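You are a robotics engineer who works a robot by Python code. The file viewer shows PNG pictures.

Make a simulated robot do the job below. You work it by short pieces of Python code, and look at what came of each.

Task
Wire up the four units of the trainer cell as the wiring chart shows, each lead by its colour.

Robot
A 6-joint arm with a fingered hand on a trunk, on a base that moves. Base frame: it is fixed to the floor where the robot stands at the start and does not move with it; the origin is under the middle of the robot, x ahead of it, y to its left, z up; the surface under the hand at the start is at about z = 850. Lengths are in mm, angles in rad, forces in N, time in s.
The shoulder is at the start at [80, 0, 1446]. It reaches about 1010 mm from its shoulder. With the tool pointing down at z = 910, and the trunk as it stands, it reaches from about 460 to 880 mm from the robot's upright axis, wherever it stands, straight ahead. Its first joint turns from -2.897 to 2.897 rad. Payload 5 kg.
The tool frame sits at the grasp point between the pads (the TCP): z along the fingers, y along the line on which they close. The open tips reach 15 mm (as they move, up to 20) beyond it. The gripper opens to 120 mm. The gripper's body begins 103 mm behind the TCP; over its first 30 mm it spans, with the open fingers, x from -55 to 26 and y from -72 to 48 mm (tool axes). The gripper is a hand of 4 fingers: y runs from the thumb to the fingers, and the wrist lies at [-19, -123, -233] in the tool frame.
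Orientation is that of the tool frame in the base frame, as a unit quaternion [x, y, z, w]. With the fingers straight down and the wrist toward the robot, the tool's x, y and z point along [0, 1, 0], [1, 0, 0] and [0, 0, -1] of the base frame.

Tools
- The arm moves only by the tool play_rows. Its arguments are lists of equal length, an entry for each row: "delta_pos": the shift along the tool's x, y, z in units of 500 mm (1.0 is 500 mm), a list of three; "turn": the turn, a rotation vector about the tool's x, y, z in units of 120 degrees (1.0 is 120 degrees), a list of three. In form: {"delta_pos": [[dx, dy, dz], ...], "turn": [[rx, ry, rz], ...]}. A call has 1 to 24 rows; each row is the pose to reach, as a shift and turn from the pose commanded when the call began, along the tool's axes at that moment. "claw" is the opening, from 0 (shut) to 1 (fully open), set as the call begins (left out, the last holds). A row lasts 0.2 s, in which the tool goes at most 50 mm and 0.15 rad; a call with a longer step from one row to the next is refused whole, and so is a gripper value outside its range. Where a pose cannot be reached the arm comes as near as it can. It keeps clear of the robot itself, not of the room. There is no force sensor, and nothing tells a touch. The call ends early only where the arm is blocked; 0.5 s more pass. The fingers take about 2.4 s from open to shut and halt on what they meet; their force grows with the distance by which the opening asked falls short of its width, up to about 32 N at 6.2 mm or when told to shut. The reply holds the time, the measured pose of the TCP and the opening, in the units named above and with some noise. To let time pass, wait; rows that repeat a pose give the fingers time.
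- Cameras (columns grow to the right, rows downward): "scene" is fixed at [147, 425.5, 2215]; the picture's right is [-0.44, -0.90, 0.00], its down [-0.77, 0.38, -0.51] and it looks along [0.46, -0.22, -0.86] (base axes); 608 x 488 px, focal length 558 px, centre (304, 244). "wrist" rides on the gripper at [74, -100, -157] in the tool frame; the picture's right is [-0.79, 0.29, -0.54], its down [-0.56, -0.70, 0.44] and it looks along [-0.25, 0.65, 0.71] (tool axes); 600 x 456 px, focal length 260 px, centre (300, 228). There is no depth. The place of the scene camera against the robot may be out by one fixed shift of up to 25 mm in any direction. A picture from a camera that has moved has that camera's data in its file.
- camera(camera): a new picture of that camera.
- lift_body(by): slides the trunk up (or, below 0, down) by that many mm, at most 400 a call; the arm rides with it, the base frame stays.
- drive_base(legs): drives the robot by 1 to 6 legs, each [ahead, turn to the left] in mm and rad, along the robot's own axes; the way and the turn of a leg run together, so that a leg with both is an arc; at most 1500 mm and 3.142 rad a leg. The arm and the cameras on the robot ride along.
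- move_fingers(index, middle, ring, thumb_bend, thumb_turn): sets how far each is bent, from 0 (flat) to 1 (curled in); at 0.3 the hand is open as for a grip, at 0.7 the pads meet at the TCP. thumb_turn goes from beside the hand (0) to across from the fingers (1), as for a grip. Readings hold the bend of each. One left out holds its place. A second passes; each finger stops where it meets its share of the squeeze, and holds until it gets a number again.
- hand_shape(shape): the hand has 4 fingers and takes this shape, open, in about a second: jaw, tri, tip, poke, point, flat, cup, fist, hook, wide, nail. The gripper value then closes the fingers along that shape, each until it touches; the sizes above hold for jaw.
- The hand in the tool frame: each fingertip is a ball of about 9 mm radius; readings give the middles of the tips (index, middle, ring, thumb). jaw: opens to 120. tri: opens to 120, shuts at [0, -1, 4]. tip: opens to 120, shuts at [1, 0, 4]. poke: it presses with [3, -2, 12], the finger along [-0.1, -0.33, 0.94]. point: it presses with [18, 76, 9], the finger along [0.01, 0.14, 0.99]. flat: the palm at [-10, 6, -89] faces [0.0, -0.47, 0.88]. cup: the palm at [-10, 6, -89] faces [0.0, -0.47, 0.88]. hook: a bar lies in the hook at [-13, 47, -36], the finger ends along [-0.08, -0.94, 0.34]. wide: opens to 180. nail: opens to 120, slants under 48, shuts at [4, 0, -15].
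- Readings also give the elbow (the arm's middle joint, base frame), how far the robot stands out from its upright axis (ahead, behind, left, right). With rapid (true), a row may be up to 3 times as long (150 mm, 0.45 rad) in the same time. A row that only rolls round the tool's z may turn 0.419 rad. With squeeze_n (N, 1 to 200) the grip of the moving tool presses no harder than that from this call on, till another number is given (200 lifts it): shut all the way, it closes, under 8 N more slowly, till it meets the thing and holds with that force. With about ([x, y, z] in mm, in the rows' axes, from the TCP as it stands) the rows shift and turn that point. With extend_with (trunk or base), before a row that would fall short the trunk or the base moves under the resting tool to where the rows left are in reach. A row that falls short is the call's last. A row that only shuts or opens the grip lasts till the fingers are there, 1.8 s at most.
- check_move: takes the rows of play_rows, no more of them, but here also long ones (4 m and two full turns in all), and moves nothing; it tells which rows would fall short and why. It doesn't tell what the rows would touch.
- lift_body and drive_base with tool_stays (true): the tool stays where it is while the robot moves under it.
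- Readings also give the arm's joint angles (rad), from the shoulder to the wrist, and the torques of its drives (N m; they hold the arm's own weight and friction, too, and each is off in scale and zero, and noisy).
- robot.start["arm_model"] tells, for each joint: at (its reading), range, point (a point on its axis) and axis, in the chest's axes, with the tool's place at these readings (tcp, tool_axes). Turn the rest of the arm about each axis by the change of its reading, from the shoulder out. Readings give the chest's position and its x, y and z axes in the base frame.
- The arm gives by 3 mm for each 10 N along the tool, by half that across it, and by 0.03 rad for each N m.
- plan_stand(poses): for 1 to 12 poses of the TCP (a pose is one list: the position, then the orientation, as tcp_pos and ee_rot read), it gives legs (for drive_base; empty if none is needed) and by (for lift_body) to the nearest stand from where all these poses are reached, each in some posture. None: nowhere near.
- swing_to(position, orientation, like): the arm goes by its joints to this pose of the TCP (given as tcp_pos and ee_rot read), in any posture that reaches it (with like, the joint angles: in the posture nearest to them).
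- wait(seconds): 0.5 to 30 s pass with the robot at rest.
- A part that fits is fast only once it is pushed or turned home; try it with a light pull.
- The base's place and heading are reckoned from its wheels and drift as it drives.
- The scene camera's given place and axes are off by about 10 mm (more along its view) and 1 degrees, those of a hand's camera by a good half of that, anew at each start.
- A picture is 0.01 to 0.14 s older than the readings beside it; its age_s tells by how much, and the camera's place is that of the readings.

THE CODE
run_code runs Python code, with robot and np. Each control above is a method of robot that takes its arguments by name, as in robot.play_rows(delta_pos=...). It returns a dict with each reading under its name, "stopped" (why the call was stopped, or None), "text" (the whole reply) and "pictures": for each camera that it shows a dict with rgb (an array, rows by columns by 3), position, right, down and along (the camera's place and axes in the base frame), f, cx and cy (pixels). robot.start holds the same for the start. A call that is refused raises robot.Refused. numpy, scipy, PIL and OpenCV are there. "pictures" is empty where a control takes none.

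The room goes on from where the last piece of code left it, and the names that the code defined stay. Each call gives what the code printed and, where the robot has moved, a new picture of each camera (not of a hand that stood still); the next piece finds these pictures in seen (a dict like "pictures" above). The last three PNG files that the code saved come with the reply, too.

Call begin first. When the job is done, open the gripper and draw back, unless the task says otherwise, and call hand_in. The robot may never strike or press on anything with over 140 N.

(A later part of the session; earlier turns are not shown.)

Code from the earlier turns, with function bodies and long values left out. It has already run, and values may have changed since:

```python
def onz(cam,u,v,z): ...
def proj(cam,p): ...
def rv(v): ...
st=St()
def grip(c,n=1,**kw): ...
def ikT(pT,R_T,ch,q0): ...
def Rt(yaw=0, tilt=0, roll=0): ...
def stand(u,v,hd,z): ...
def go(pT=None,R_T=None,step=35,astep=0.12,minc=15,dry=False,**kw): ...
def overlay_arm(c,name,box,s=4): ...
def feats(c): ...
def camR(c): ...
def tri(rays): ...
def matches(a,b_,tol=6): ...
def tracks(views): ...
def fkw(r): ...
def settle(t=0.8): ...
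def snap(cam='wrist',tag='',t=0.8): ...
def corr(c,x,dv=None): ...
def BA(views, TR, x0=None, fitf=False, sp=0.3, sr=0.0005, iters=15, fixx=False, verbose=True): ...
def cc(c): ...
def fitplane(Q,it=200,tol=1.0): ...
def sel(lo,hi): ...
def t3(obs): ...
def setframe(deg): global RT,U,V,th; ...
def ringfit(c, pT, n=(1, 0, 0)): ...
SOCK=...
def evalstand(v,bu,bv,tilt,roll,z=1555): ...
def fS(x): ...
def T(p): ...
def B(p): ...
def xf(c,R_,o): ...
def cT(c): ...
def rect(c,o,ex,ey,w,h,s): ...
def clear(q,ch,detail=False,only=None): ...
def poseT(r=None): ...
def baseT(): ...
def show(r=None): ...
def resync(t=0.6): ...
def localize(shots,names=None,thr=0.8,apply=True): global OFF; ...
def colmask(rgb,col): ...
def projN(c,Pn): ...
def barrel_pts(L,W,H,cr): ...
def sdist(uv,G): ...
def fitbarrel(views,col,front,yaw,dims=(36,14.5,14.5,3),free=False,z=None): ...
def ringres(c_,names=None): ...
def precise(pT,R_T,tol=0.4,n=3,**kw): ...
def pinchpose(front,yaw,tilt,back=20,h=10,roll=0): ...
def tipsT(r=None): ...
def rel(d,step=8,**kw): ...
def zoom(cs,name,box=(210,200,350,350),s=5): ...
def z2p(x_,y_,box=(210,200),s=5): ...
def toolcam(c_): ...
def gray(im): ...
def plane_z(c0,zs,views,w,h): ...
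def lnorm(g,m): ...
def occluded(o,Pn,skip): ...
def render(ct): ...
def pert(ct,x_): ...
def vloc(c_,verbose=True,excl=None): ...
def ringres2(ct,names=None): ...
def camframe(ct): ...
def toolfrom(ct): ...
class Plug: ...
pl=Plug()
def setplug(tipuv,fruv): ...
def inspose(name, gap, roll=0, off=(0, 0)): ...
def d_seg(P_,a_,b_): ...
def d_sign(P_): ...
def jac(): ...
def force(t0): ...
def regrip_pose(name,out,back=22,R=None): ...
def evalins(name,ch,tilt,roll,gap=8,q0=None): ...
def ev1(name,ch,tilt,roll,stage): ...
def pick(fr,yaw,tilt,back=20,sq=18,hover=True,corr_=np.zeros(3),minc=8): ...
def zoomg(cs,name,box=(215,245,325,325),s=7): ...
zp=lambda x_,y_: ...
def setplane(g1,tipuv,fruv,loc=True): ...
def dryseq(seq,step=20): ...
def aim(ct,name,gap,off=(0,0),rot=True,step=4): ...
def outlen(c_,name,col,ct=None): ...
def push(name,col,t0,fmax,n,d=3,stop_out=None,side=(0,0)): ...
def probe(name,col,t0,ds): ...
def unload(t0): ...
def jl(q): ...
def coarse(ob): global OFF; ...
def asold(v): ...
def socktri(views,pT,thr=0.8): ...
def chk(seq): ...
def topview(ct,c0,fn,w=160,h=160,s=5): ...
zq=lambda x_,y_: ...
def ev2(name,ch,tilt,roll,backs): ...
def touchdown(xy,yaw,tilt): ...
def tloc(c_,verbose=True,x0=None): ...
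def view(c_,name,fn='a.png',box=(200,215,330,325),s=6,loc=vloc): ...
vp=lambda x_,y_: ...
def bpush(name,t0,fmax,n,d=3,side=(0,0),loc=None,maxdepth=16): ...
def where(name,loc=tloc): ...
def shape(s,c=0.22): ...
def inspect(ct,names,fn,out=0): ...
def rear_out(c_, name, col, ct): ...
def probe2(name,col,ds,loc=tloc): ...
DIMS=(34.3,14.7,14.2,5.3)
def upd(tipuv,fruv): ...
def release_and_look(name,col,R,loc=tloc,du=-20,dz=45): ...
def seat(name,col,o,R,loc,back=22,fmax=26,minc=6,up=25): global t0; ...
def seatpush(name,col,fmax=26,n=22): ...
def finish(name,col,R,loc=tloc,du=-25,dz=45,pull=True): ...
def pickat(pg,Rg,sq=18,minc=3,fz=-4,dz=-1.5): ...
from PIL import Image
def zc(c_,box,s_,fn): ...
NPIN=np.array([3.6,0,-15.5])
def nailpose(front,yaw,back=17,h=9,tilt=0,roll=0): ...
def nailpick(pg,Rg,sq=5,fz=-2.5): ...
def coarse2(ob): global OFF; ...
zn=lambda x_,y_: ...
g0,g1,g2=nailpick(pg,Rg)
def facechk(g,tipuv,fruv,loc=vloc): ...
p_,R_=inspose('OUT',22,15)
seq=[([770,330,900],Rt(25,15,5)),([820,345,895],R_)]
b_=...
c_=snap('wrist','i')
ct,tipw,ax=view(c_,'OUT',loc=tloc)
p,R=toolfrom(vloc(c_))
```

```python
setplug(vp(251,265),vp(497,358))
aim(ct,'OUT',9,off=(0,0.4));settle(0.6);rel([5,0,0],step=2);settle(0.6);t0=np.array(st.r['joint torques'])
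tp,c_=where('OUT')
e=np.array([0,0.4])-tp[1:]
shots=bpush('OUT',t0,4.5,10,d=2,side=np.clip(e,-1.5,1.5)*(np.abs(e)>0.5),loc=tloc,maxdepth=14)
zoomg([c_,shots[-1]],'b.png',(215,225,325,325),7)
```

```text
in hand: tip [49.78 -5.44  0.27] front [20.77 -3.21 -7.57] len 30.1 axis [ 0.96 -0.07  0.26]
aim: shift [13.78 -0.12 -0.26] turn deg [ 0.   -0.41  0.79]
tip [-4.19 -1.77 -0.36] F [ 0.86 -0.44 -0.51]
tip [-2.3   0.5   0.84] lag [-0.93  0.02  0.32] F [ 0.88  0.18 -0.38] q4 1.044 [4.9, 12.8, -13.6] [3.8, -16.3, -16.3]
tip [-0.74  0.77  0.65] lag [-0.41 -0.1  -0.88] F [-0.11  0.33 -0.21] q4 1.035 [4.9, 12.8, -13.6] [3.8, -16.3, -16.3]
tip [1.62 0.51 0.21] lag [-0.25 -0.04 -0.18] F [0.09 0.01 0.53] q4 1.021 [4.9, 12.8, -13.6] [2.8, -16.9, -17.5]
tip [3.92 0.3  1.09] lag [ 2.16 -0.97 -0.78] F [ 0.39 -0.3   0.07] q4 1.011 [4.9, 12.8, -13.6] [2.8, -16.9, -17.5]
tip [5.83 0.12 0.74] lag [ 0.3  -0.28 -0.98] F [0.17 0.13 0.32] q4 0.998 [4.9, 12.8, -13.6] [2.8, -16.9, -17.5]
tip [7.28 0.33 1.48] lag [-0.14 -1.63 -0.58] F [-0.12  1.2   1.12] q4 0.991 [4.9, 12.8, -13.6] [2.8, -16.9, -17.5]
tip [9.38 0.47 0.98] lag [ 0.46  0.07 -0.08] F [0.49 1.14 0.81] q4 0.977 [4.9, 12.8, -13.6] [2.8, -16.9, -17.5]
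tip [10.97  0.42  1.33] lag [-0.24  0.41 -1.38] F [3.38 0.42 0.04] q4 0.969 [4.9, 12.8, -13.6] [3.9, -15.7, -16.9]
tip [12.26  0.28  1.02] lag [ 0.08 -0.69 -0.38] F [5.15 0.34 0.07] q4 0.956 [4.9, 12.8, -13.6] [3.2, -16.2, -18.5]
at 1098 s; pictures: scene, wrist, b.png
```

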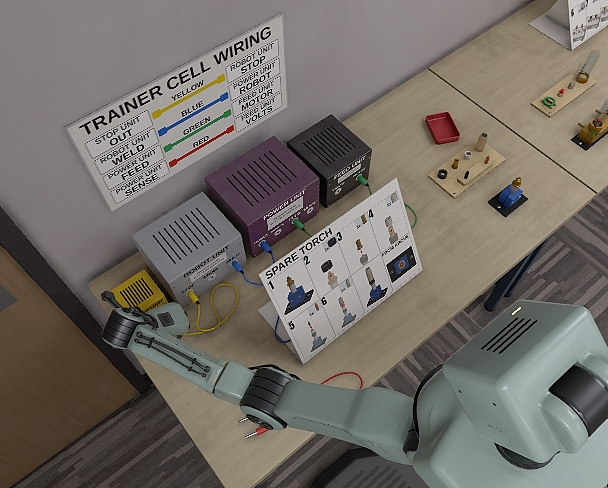

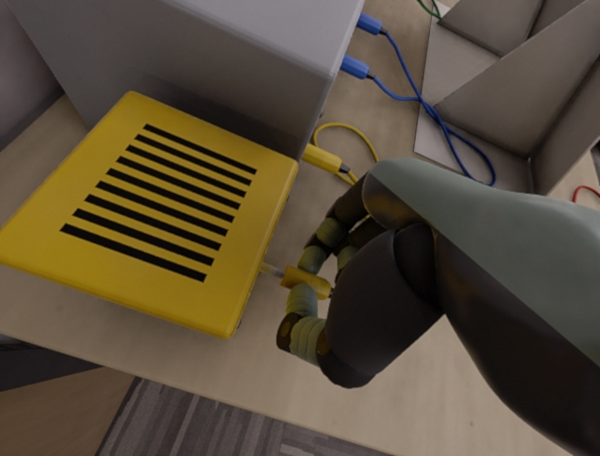

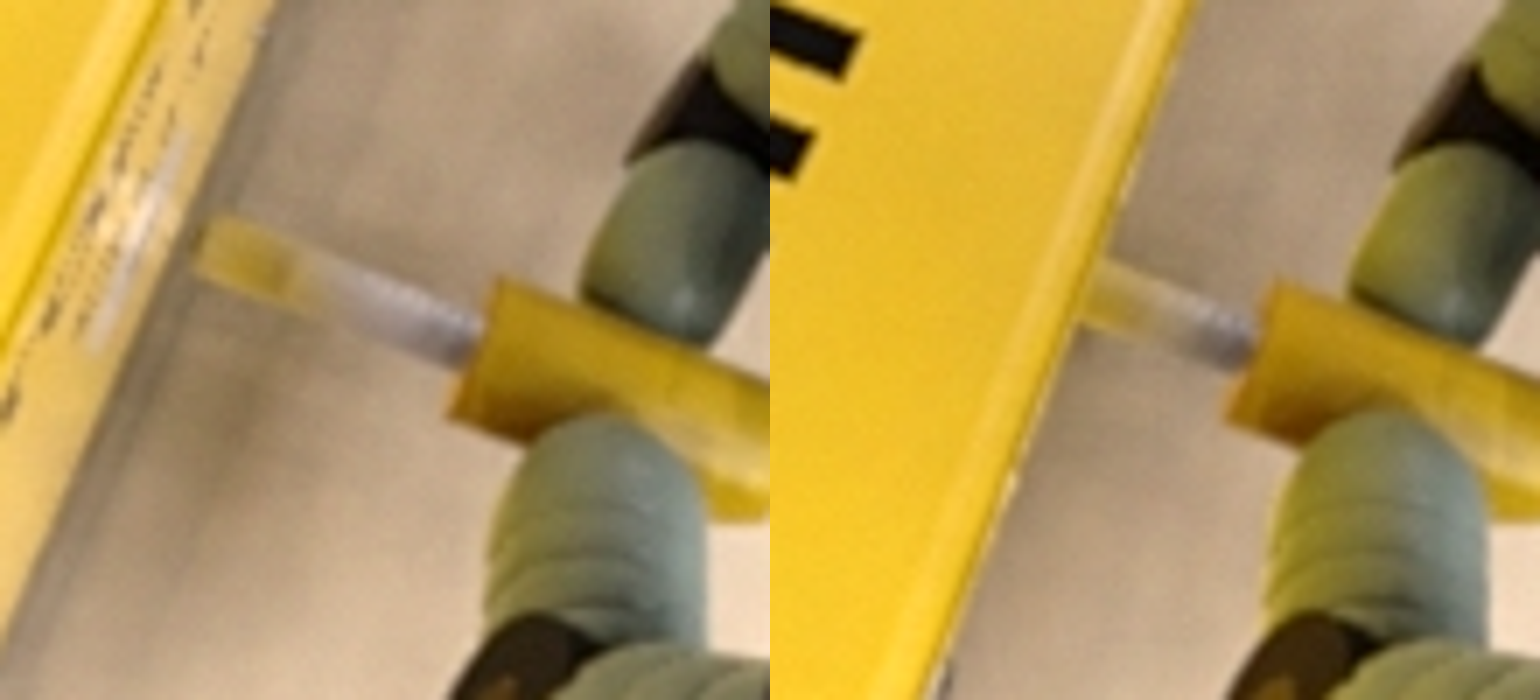

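```python
def home(name,t0,n=14,fmax=19,sq=30):
    if sq: grip(0.0,2,squeeze_n=sq);settle(0.5);print(st.r['grip_width'],st.r['fingertips'],force(t0))
    shots=[];tp=[0];F=[0]
    for k in range(n):
        rel([2.5 if tp[0]<28 and F[0]<15 else 1.5,0,0],step=1.5);c_=snap('wrist','p',0.5);shots.append(c_);F=force(t0)
        ct=tloc(c_,False);p,R=toolfrom(ct);tp=R@pl.tip+p-SOCK[name];dp=ct['position']-cT(c_)['position']
        print('tip',tp,'seen-arm',dp,'lag',poseT()[0]-T(st.p),'F',F,st.r['fingertips'][0],st.r['fingertips'][3])
        if F[0]>fmax or tp[0]>36 or dp[0]<-6: break
    return shots
shots=home('OUT',t0)
zoomg([shots[len(shots)//2],shots[-1]],'b.png',(215,225,325,325),7)
```

```text
7.7 [[5.5, 11.5, -14.7], [-11.1, -1.1, -70.1], [-32.6, -4.5, -77.6], [3.4, -14.6, -17.6]] [4.96 1.45 0.21]
tip [14.84 -0.31  0.95] seen-arm [-0.88 -0.13  2.43] lag [-2.62 -1.16 -0.88] F [5.13 0.53 0.1 ] [5.5, 11.5, -14.7] [3.4, -14.6, -17.6]
tip [17.45  0.27  0.92] seen-arm [-1.3  -0.24  1.36] lag [-0.09 -2.01 -0.38] F [5.06 0.18 0.93] [6.2, 11.3, -14.3] [3.8, -14.9, -16.9]
tip [18.36  0.58  1.1 ] seen-arm [-0.95  0.76  1.33] lag [-2.36 -0.93  0.12] F [ 8.95  0.1  -0.78] [6.2, 11.3, -14.3] [3.8, -14.9, -16.9]
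tip [19.75  0.57  0.9 ] seen-arm [-0.37 -0.47  1.43] lag [-4.02 -1.31 -0.68] F [12.85  0.57 -2.01] [4.1, 11.8, -13.8] [3.1, -15.1, -17.0]
tip [22.48  0.5   1.04] seen-arm [-0.8   0.01  1.34] lag [-3.04 -0.31 -0.38] F [12.03  0.37 -0.82] [4.1, 11.8, -13.8] [3.2, -15.3, -16.7]
tip [25.23  0.29  0.98] seen-arm [-1.16  0.72  0.97] lag [-3.92 -0.85 -1.28] F [12.49  0.71 -1.73] [5.1, 12.0, -14.9] [3.2, -15.3, -16.7]
tip [26.64  0.73  1.17] seen-arm [-0.15 -1.12  1.53] lag [-4.69 -0.91 -1.58] F [13.71 -0.25 -2.6 ] [5.1, 12.0, -14.9] [3.2, -15.3, -16.7]
tip [30.12  0.12  0.75] seen-arm [-0.25 -0.11  0.96] lag [-3.33 -1.   -1.28] F [11.72 -0.71 -0.71] [5.1, 12.0, -14.9] [3.2, -15.3, -16.7]
tip [31.17 -0.01  0.44] seen-arm [-1.05  0.33  1.29] lag [-3.57 -0.85 -0.98] F [14.9  -0.84 -2.25] [5.1, 12.0, -14.9] [3.2, -15.3, -16.7]
tip [31.61  0.05  0.74] seen-arm [-0.76  0.22  1.56] lag [-4.78 -0.92 -0.88] F [18.29 -1.91 -2.86] [5.1, 12.0, -14.9] [3.2, -15.3, -16.7]
tip [31.85 -0.05  0.66] seen-arm [-0.45 -0.6   0.74] lag [-6.06 -0.86 -0.88] F [20.33 -0.56 -3.14] [5.1, 12.0, -14.9] [3.2, -15.3, -16.7]
at 1111 s; pictures: scene, wrist, b.png
```

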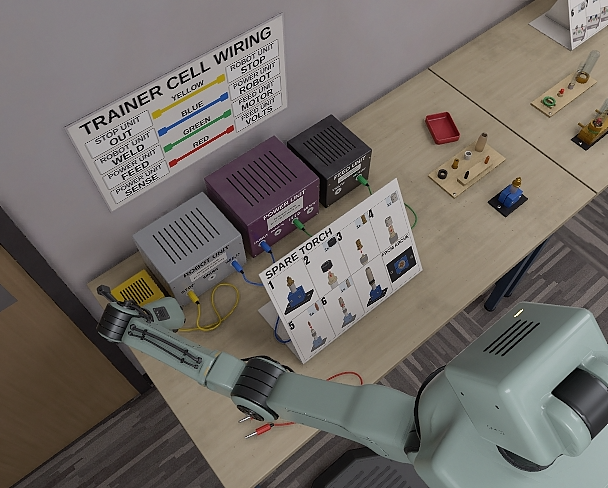

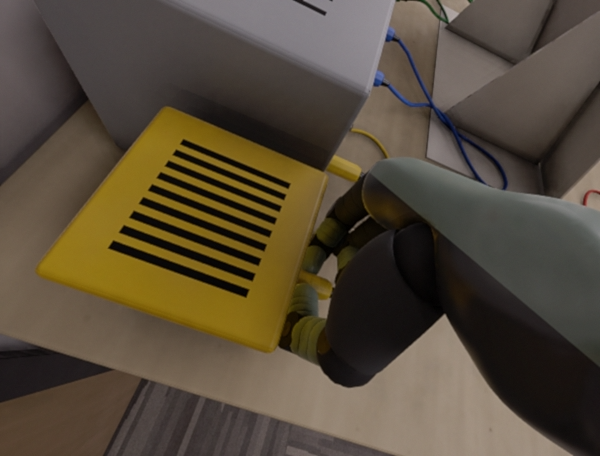

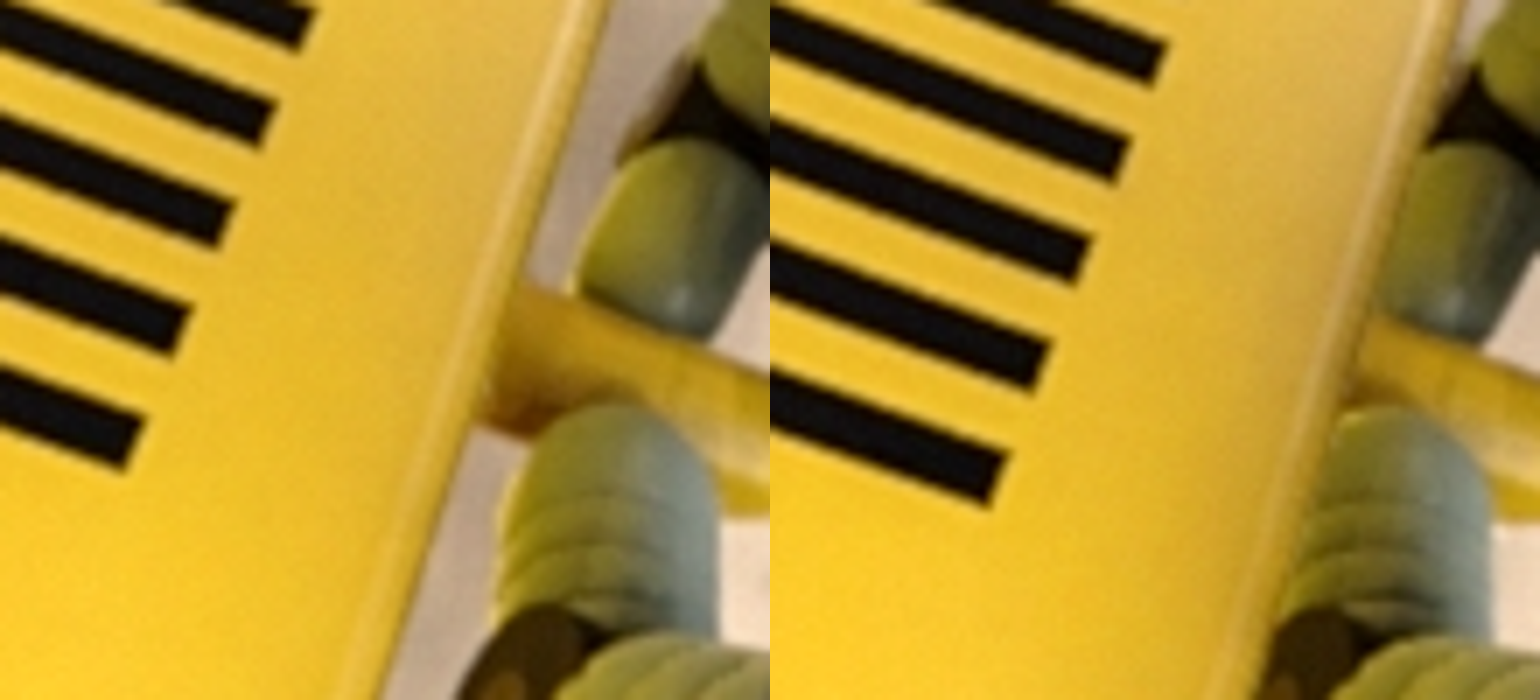

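```python
a,ct=finish('OUT','yellow',Rt(0,15,10),du=-35)
inspect(ct,['OUT','STOP'],'a.png',0.8)
```

```text
light pull [-3.34 -0.7   0.63] moved 0.0
tloc planes 2 rms 0.08 dpos [-0.81  0.18  1.16] drot [0.34 1.39 3.78]
rear -0.04999999999999716
at 1120 s; pictures: scene, wrist, a.png
```

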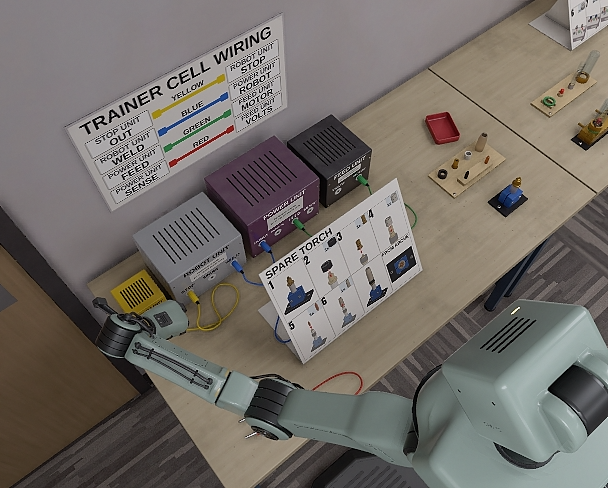

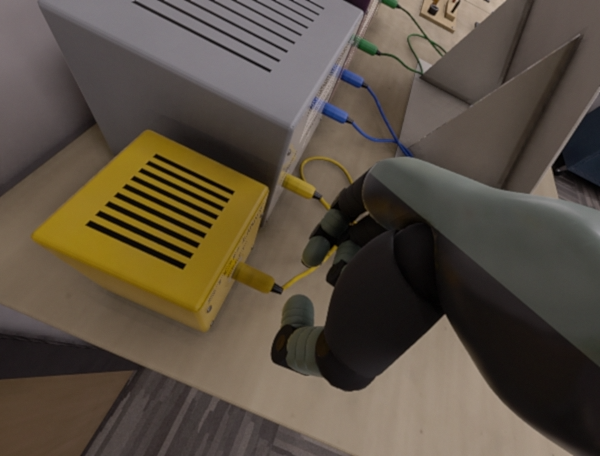

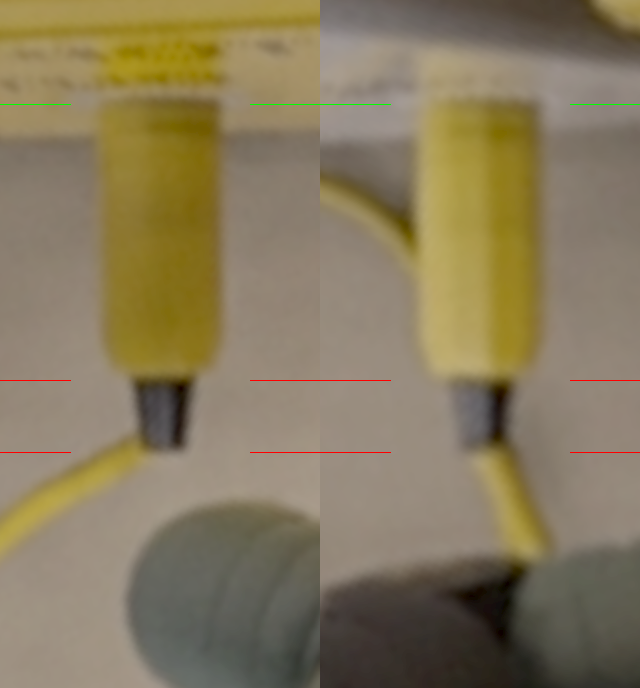

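```python
go(poseT()[0]+[-60,-20,70],Rt(15,12,0),step=15,minc=10)
def nailins(name,gap,tilt,roll,back=20):
    R=Rt(0,tilt,roll);pin=SOCK[name]+[-gap-30-back,0,0]+rv([np.radians(roll),0,0])@[0,0,2.7]
    return pin-R@NPIN,R
res=[]
for name in('SENSE','VOLTS'):
  res=[]
  for bu,bv in((210,-445),(170,-445),(150,-520),(210,-520),(150,-600),(100,-445)):
    for chz in(1555,1480):
      ch=stand(bu,bv,0,chz)
      for tilt in(8,12,16):
        for roll in(15,28,40):
            q=np.array([-0.3,0.6,0,0.7,-0.2,-1,1.7]);o=[]
            for g_ in(22,-32):
                q,e=ikT(*nailins(name,g_,tilt,roll),ch,q);o.append((e,q[3],clear(q,ch,only=1),clear(q,ch)))
            if max(o[0][0],o[1][0])<0.5 and o[1][1]>0.4: res.append((o[0][2][0],bu,bv,chz,tilt,roll,o[0][2][1],round(float(o[1][1]),2),o[1][3]))
  res.sort(reverse=True);print(name)
  for t_ in(8,12,16):
    for r_ in [k for k in res if k[4]==t_][:4]: print(r_)
```

```text
SENSE
(-4, 210, -445, 1555, 8, 40, 'fore', 0.48, (5, 'thumb', 'pow'))
(-9, 210, -445, 1480, 8, 28, 'fore', 0.77, (5, 'thumb', 'pow'))
(-10, 170, -445, 1480, 8, 40, 'fore', 0.59, (5, 'thumb', 'pow'))
(-11, 210, -520, 1480, 8, 40, 'fore', 0.65, (5, 'thumb', 'pow'))
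(-10, 210, -445, 1555, 12, 40, 'wrist', 0.62, (7, 'thumb', 'pow'))
(-11, 210, -520, 1480, 12, 28, 'fore', 0.45, (7, 'thumb', 'pow'))
(-11, 170, -445, 1480, 12, 28, 'fore', 0.48, (7, 'thumb', 'pow'))
(-15, 210, -445, 1480, 12, 28, 'fore', 0.85, (-1, 'fore', 'sign'))
(-21, 210, -445, 1555, 16, 28, 'wrist', 0.48, (8, 'fing', 'pow'))
(-21, 210, -445, 1480, 16, 28, 'wrist', 0.92, (-10, 'fore', 'sign'))
(-21, 210, -520, 1480, 16, 28, 'wrist', 0.58, (3, 'fore', 'sign'))
(-21, 170, -445, 1480, 16, 28, 'wrist', 0.61, (1, 'fore', 'sign'))
VOLTS
(7, 210, -520, 1555, 8, 40, 'wrist', 0.62, (5, 'thumb', 'feed'))
(3, 150, -520, 1480, 8, 40, 'fore', 0.44, (5, 'thumb', 'feed'))
(2, 210, -445, 1555, 8, 40, 'fore', 0.8, (5, 'thumb', 'feed'))
(1, 210, -520, 1480, 8, 40, 'fore', 0.98, (5, 'thumb', 'feed'))
(-7, 210, -445, 1555, 12, 40, 'wrist', 0.88, (7, 'thumb', 'feed'))
(-7, 210, -520, 1555, 12, 40, 'wrist', 0.72, (7, 'thumb', 'feed'))
(-7, 210, -520, 1480, 12, 40, 'wrist', 1.05, (7, 'thumb', 'feed'))
(-7, 170, -445, 1555, 12, 40, 'wrist', 0.54, (7, 'thumb', 'feed'))
(-21, 210, -445, 1555, 16, 40, 'wrist', 0.95, (4, 'fore', 'sign'))
(-21, 210, -445, 1555, 16, 28, 'wrist', 0.87, (0, 'fore', 'sign'))
(-21, 210, -445, 1480, 16, 40, 'wrist', 1.22, (-6, 'fore', 'sign'))
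(-21, 210, -445, 1480, 16, 28, 'fore', 1.16, (-18, 'fore', 'sign'))
at 1122 s; pictures: scene, wrist
```

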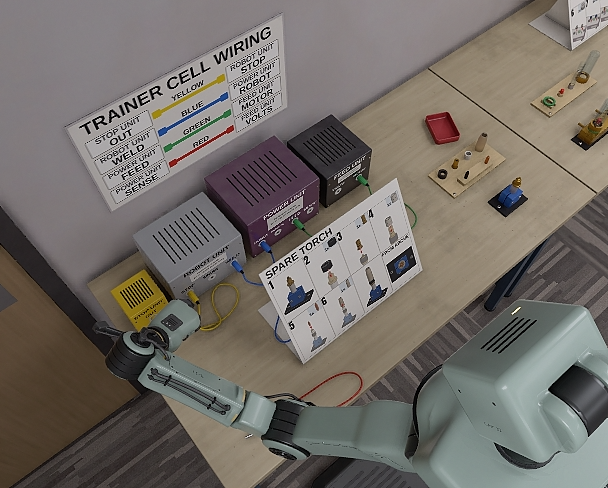

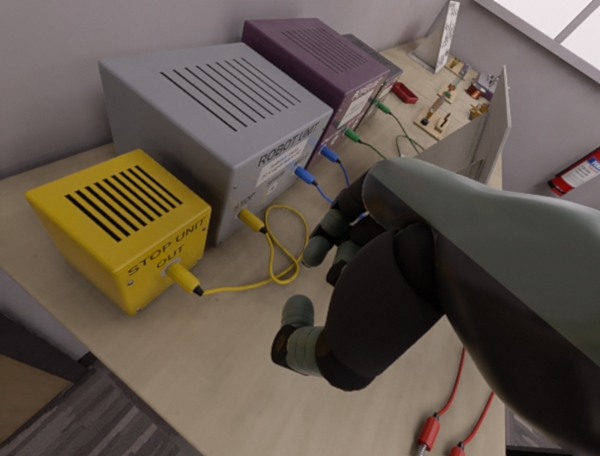

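```python
for name in('SENSE','VOLTS'):
  res=[]
  for bu,bv in((210,-445),(235,-445),(235,-400),(235,-500),(170,-445),(200,-380),(210,-520)):
    for chz in(1560,1520):
      ch=stand(bu,bv,0,chz)
      for tilt in(2,5,8):
        for roll in(20,28,36,44):
            q=np.array([-0.3,0.6,0,0.7,-0.2,-1,1.7]);o=[]
            for g_ in(9,-15,-32):
                q,e=ikT(*nailins(name,g_,tilt,roll,back=22),ch,q);cl=clear(q,ch,True);o.append((e,q[3],clear(q,ch,only=1),[c_ for c_ in cl if c_[2]!='sign'][:2]))
            if max(k[0] for k in o)<0.5 and o[2][1]>0.35: res.append((o[0][2][0],o[1][2][0],bu,bv,chz,tilt,roll,o[0][2][1],round(float(o[2][1]),2),o[2][3]))
  res.sort(reverse=True);print(name)
  for t_ in(2,5,8):
    for r_ in [k for k in res if k[5]==t_][:4]: print(r_)
```

```text
SENSE
(13, 28, 235, -445, 1560, 2, 36, 'fore', 0.47, [(-2, 'palm', 'feed'), (-1, 'fing', 'feed')])
(13, 27, 235, -400, 1560, 2, 28, 'fore', 0.55, [(-2, 'palm', 'feed'), (-1, 'fing', 'feed')])
(9, 21, 235, -400, 1560, 2, 36, 'fore', 0.67, [(-2, 'palm', 'feed'), (-1, 'fing', 'feed')])
(8, 22, 235, -500, 1520, 2, 36, 'fore', 0.49, [(-2, 'palm', 'feed'), (-1, 'fing', 'feed')])
(12, 26, 235, -445, 1560, 5, 28, 'fore', 0.37, [(3, 'palm', 'feed'), (3, 'fing', 'feed')])
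(8, 23, 235, -400, 1560, 5, 20, 'fore', 0.42, [(3, 'palm', 'feed'), (3, 'fing', 'feed')])
(8, 21, 200, -380, 1560, 5, 36, 'fore', 0.45, [(3, 'palm', 'feed'), (3, 'fing', 'feed')])
(8, 19, 235, -400, 1560, 5, 28, 'fore', 0.65, [(3, 'palm', 'feed'), (3, 'fing', 'feed')])
(5, 19, 200, -380, 1560, 8, 28, 'fore', 0.42, [(7, 'thumb', 'pow'), (7, 'fing', 'feed')])
(5, 18, 235, -445, 1560, 8, 28, 'fore', 0.52, [(7, 'thumb', 'pow'), (7, 'fing', 'feed')])
(2, 14, 235, -400, 1560, 8, 20, 'fore', 0.55, [(7, 'thumb', 'pow'), (7, 'fing', 'feed')])
(2, 14, 235, -500, 1520, 8, 28, 'fore', 0.49, [(7, 'thumb', 'pow'), (7, 'fing', 'feed')])
VOLTS
(31, 41, 235, -500, 1560, 2, 44, 'fore', 0.74, [(-2, 'palm', 'feed'), (-1, 'fing', 'feed')])
(29, 39, 210, -520, 1520, 2, 44, 'fore', 0.71, [(-2, 'palm', 'feed'), (-1, 'fing', 'feed')])
(26, 37, 210, -445, 1560, 2, 44, 'fore', 0.63, [(-2, 'palm', 'feed'), (-1, 'fing', 'feed')])
(26, 35, 235, -500, 1520, 2, 44, 'fore', 0.93, [(-2, 'palm', 'feed'), (-1, 'fing', 'feed')])
(27, 39, 210, -520, 1560, 5, 44, 'fore', 0.53, [(3, 'palm', 'feed'), (4, 'fing', 'feed')])
(25, 35, 235, -500, 1560, 5, 44, 'fore', 0.81, [(3, 'palm', 'feed'), (4, 'fing', 'feed')])
(24, 34, 210, -520, 1520, 5, 44, 'fore', 0.79, [(3, 'palm', 'feed'), (4, 'fing', 'feed')])
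(22, 29, 235, -500, 1520, 5, 44, 'fore', 0.99, [(3, 'palm', 'feed'), (4, 'fing', 'feed')])
(20, 32, 210, -520, 1560, 8, 44, 'fore', 0.63, [(7, 'thumb', 'feed'), (7, 'fing', 'feed')])
(18, 28, 235, -500, 1560, 8, 44, 'fore', 0.87, [(7, 'thumb', 'feed'), (7, 'fing', 'feed')])
(18, 27, 210, -520, 1520, 8, 44, 'fore', 0.86, [(7, 'thumb', 'feed'), (7, 'fing', 'feed')])
(16, 24, 235, -500, 1520, 8, 44, 'fore', 1.04, [(7, 'thumb', 'feed'), (7, 'fing', 'feed')])
at 1122 s; pictures: none, as the robot has not moved
```

```python
resync();go([780,300,1040],Rt(50,10,0),step=20,minc=15)
robot.lift_body(by=110);resync()
r=robot.drive_base(legs=[[-140,0]]);resync();print(poseT()[0],baseT())
go([600,250,1100],Rt(85,6,0),step=20,minc=15)
hd0=baseT()[1];r=robot.drive_base(legs=[[0,float(np.radians(-88.5-hd0))]],tool_stays=True);print(r['stopped']);resync();print(poseT()[0],baseT(),st.r['joint angles'])
w=snap('wrist','l',0);print({k:proj(cT(w),SOCK[k]).round() for k in SOCK});Image.fromarray(w['rgb']).resize((1200,912),Image.BICUBIC).save('a.png')
```

```text
[ 640.51  299.34 1150.23] (array([ 26.87, 132.31]), np.float64(-0.44019456996421563))
None
[ 603.19  231.97 1099.83] (array([ 26.29, 134.89]), np.float64(-89.87890638988573)) [-1.894, 0.379, 0.0, 1.88, -0.188, -1.627, 0.408]
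{'OUT': array([233., 154.]), 'STOP': array([281., 179.]), 'SPARE': array([310., 195.]), 'WELD': array([337., 209.]), 'ROBOT': array([370., 226.]), 'REMOTE': array([388., 236.]), 'FEED': array([407., 246.]), 'SENSE': array([424., 255.]), 'VOLTS': array([454., 271.]), 'MOTOR': array([475., 282.])}
at 1144 s; pictures: scene, wrist, a.png
```

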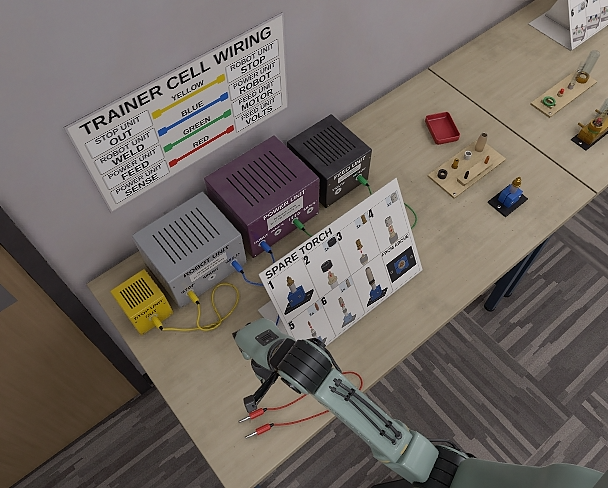

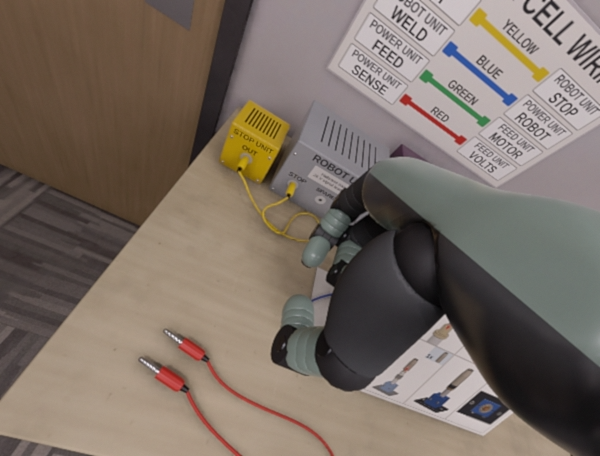

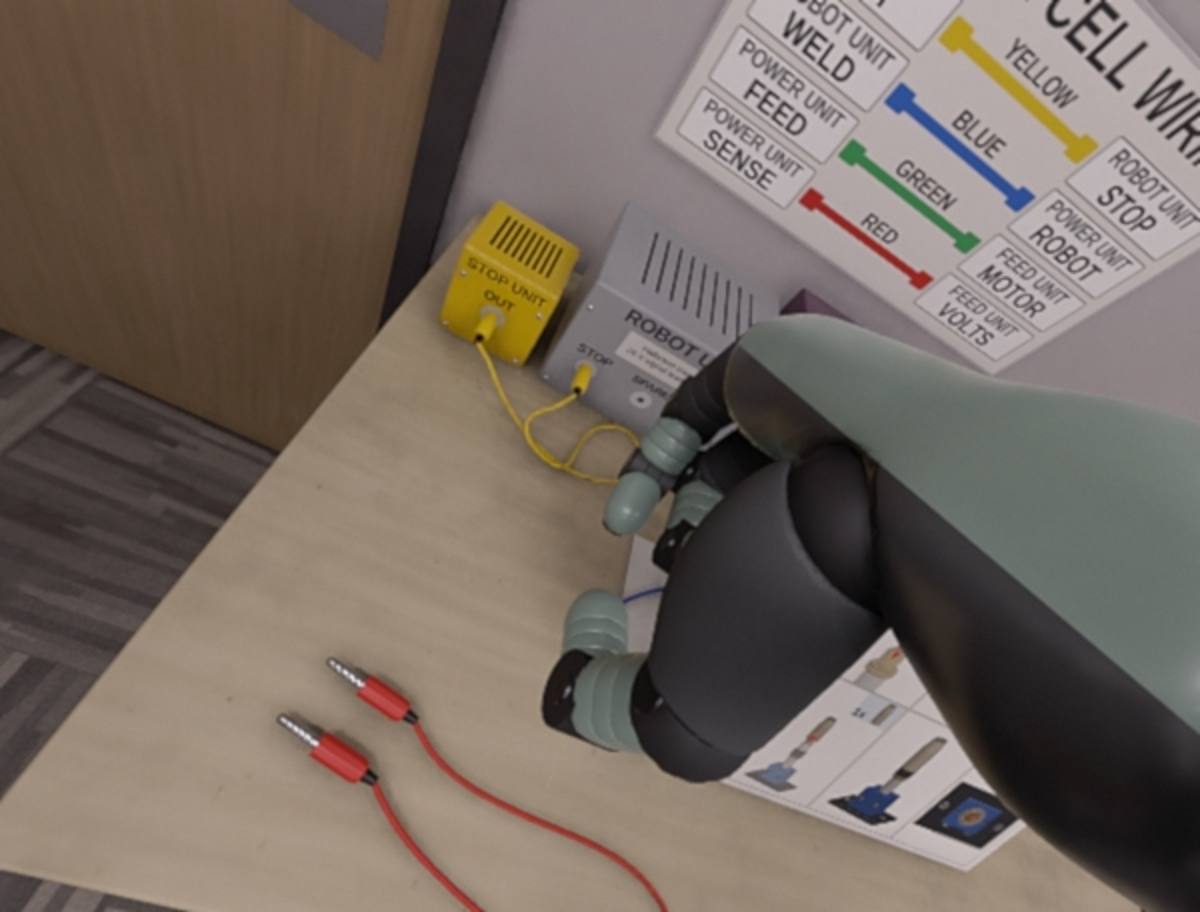

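```python
coarse2([('OUT',w,(245.5,159)),('STOP',w,(293,185.5)),('SPARE',w,(320.5,199.5)),([610.3,-302.5,851],w,(483.5,434.5))]);print(poseT()[0],baseT())
go([550,245,935],Rt(90,6,0),step=20,minc=15);w=snap('wrist','r');localize([w],thr=.7,names=['SPARE','REMOTE']) if False else None
ct=vloc(w);tv=topview(cT(w),[565,290],'a.png');print(st.r['joint angles'])
```

```text
coarse [  2.37 -24.63   0.24] -1.58223030825868 [ 0.34 -0.07 -0.3  -0.56 -0.16  0.9  -0.03 -0.12]
[ 601.99  249.67 1099.6 ] (array([ 27.99, 136.7 ]), np.float64(-88.29667608162704))
vloc {'stopF': 14, 'robF': 44, 'robT': 1} med px 0.06 dpos [-0.63 -0.73  1.11] drot [-1.21  0.23 -0.87]
[-1.894, 0.115, 0.0, 1.742, -0.138, -1.218, 0.393]
at 1147 s; pictures: scene, wrist, a.png
```

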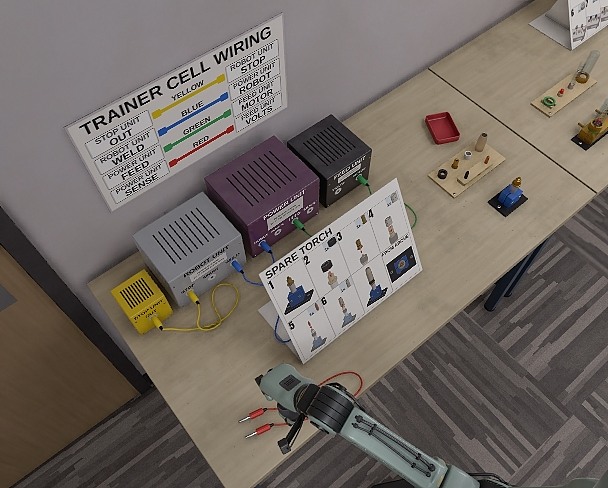

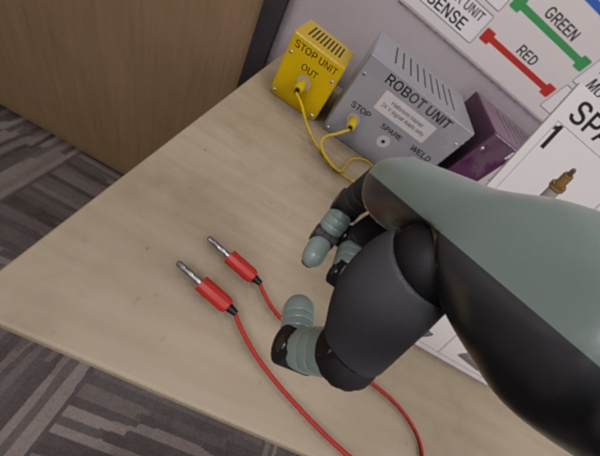

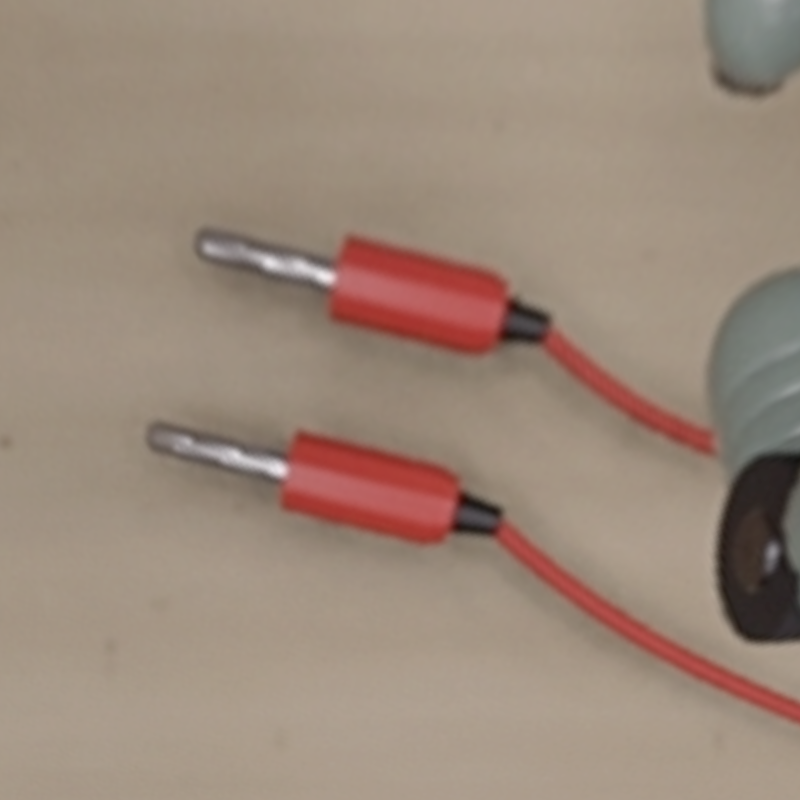

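```python
fr,yaw,_=fitbarrel([cT(w)],'red',[551,312,856.3],76.5,dims=DIMS,z=856.3);print(fr,yaw)
pg,Rg=nailpose(fr,yaw,back=22.5,tilt=6);pg=pg+Rg@[0,-1.0,0]
dryseq([(pg+[0,0,40],Rg),(pg,Rg)])
grip(0.2,2);resync();go(pg+[0,0,40],Rg,step=12,minc=5)
g0,g1,g2=nailpick(pg,Rg);grip(0.0,3,squeeze_n=20);g3=snap('wrist','g3');print(st.r['grip_width'],st.r['fingertips'])
zoomg([g0,g1],'a.png',(215,225,325,325),7);zoomg([g2,g3],'b.png',(215,225,325,325),7)
```

```text
[551.01 312.08 856.3 ] 75.99649534850403
[544. 289. 883.] (39, 'thumb2', 'table') 0.0 0.12 [-2.06  0.15  0.    1.54 -0.4  -1.16  0.86]
[544. 289. 843.] (-1, 'thumb2', 'table') 0.0 0.06 [-2.06  0.16  0.    1.41 -0.42 -1.05  0.91]
[-0.29 -1.46  8.79] [ 2.04  0.79 -4.31] [0. 0. 0. 0. 0. 0.]
9.1 [[4.7, 11.7, -16.2], [-10.3, -3.4, -66.9], [-32.8, -5.8, -76.5], [3.5, -16.3, -16.4]] [ 0.44 -1.16 -2.71]
0.0 [[6.2, 5.3, -14.9], [-10.5, -5.1, -65.8], [-32.6, -6.1, -73.7], [3.2, -9.7, -16.5]]
0.0 [[6.2, 5.3, -14.9], [-10.3, -2.8, -69.8], [-32.8, -5.2, -76.9], [1.7, -7.2, -17.4]]
at 1163 s; pictures: scene, wrist, a.png, b.png
```

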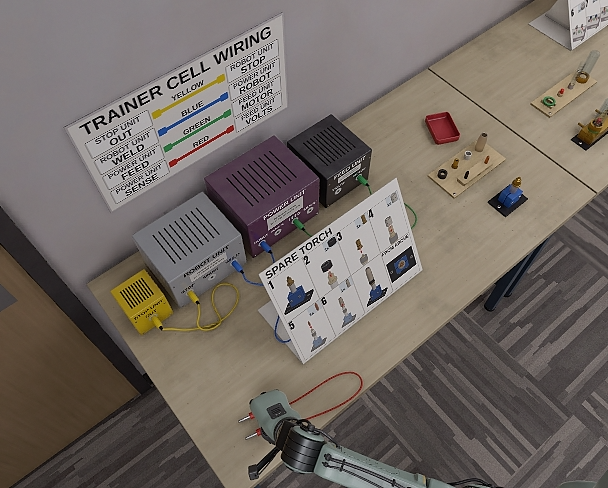

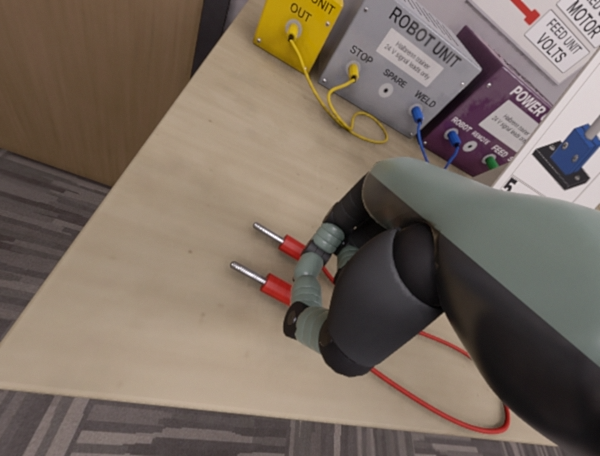

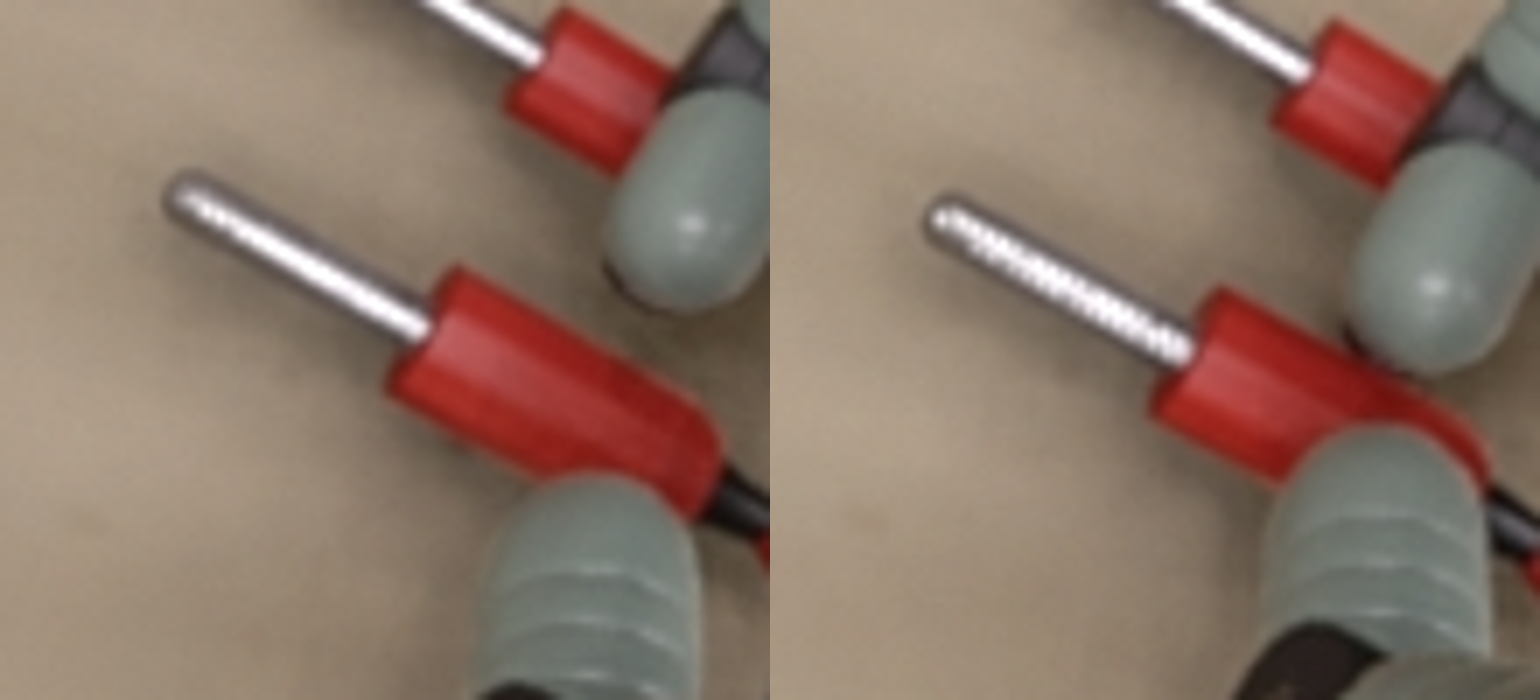

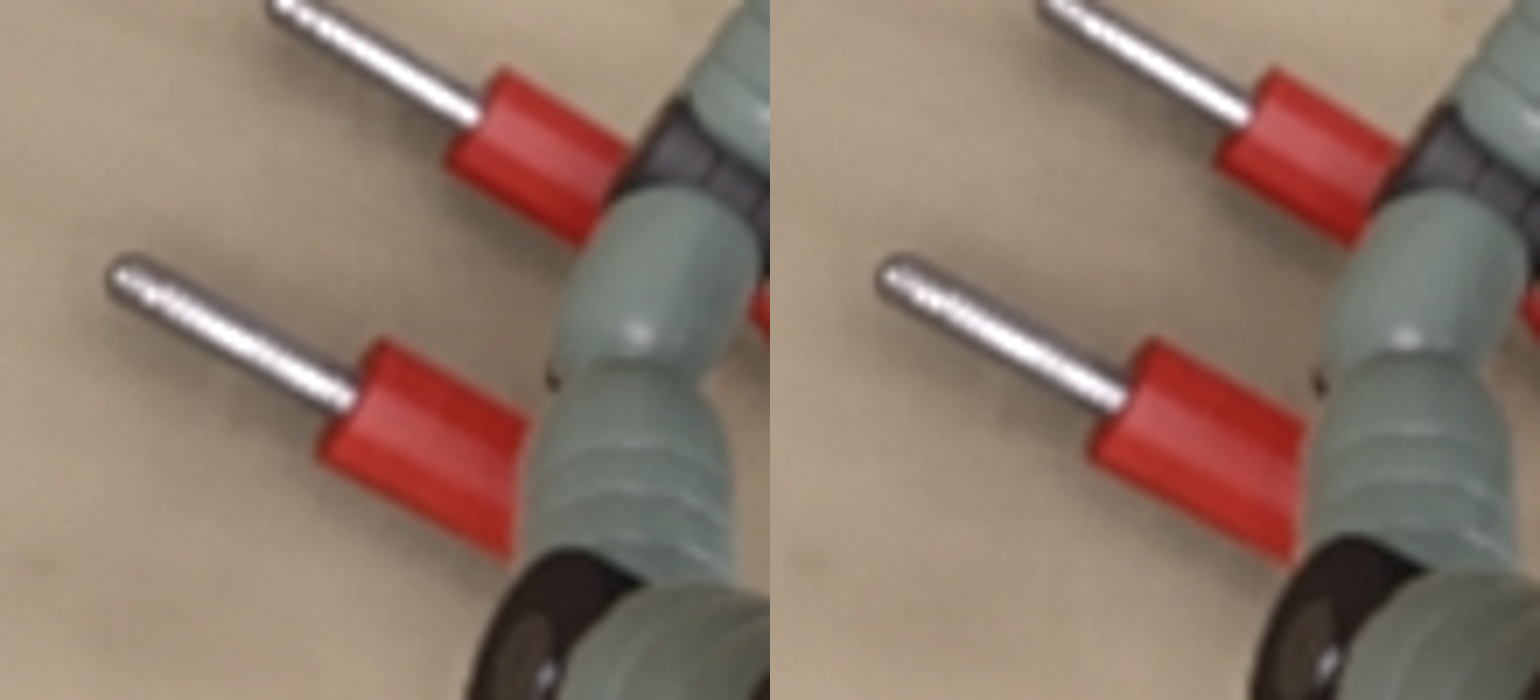

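```python
def nailpick(pg,Rg,sq=5,fz=-2.5):
    precise(pg+[0,0,20],Rg,step=10,tol=0.8,n=2,minc=-3)
    rel([0,0,-8],step=3);settle(0.5);d=poseT()[0]-pg;rel([0,0,min(-2,6.5-d[2])],step=3);settle(0.5)
    t0=np.array(st.r['joint torques']);f0=np.array(st.r['fingertips'])[[0,3]]
    for k in range(10):
        rel([0,0,-1.5]);settle(0.5);d=poseT()[0]-pg;F=force(t0);print(d,F,(np.array(st.r['fingertips'])[[0,3]]-f0).ravel())
        if (F[2]<fz and d[2]<2.5) or F[2]<-8 or d[2]<-1.5: break
    g0=snap('wrist','g0',0)
    if d[2]>3: print('stopped high');return g0,None,None
    grip(0.0,3,squeeze_n=sq);g1=snap('wrist','g1');print(st.r['grip_width'],st.r['fingertips'],force(t0))
    rel([0,0,24],step=8);g2=snap('wrist','g2',1.0);print(st.r['grip_width'],st.r['fingertips'])
    return g0,g1,g2
grip(0.2,2,squeeze_n=10);resync()
g0,g1,g2=nailpick(pg,Rg)
if g1 is not None:
    grip(0.0,3,squeeze_n=20);g3=snap('wrist','g3');print(st.r['grip_width'],st.r['fingertips'])
    zoomg([g0,g1],'a.png',(215,225,325,325),7);zoomg([g2,g3],'b.png',(215,225,325,325),7)
```

```text
[ 2.34  0.7  10.49] [ 3.17  1.26 -4.32] [0. 0. 0. 0. 0. 0.]
[ 2.73  0.63 10.29] [ 2.84  2.63 -5.93] [0. 0. 0. 0. 0. 0.]
[ 2.75  0.73 10.19] [ 1.64  2.67 -6.72] [-0.1  0.4  1.6  0.   0.   0. ]
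[4.   0.91 9.19] [  3.64   1.57 -10.85] [-0.2  1.7  0.6  0.   0.   0. ]
stopped high
at 1177 s; pictures: scene, wrist
```

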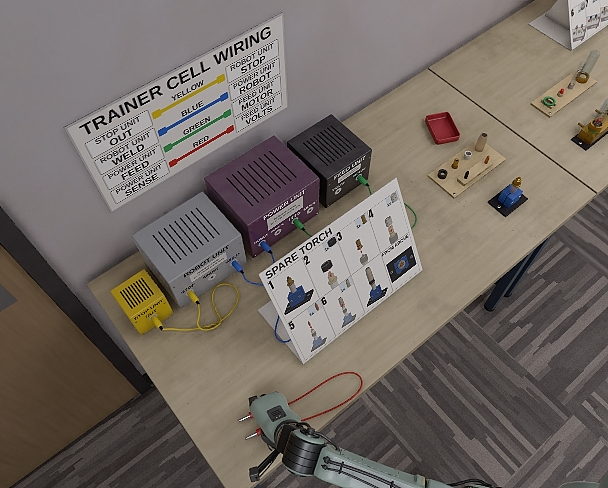

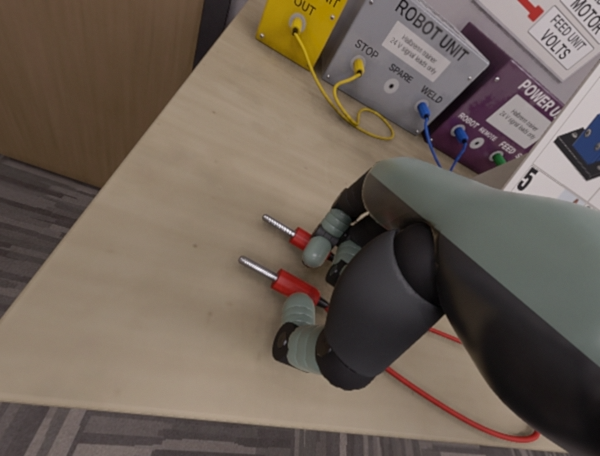

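```python
rel([0,0,12],step=4);resync();go([550,250,935],Rt(80,3,0),step=12,minc=0);shape('tip');print(st.r['fingertips'])
w=snap('wrist','r');ct=cT(w)
fB,yB,_=fitbarrel([ct],'red',[551,312,856.3],76,dims=DIMS,z=856.3);fA,yA,_=fitbarrel([ct],'red',[589.6,302.4,856.3],76,dims=DIMS,z=856.3);print(fB,yB,fA,yA)
pa,Ra=pinchpose(fA,yA,0,back=15,h=11.5);ydir=Ra[:,1];print(pa,ydir,(fA-fB)@ydir)
pa=pa+ydir*2
go(pa+[0,0,35],Ra,step=12,minc=3);precise(pa+[0,0,16],Ra,step=8,tol=0.8,n=2,minc=3);rel([0,0,-6],step=3);settle(0.5);t0=np.array(st.r['joint torques'])
for k in range(4):
    rel([0,0,-2.5]);settle(0.5);d=poseT()[0]-pa;F=force(t0);print(d,F)
    if F[2]<-4 or d[2]<0.5: break
a=snap('wrist','r',0);zoomg([a],'a.png',(215,200,345,345),6)
```

```text
[[0.6, 20.8, 4.6], [-11.4, -4.7, -55.9], [-33.0, -9.3, -65.6], [0.2, -22.8, 3.0]]
[549.12 312.06 856.3 ] 76.41692734195226 [590.08 301.89 856.3 ] 75.83705061165105
[587.08 285.94 865.8 ] [ 0.97 -0.24  0.  ] 42.199348428433915
[-0.72 -0.79  7.5 ] [ 0.4   0.91 -1.17]
[ 0.15 -1.04  5.1 ] [-1.67 -0.07  1.25]
[-0.04 -0.4   1.2 ] [-2.46 -1.45  2.46]
[-0.12  0.83  0.4 ] [ 0.13 -0.37  0.01]
at 1196 s; pictures: scene, wrist, a.png
```

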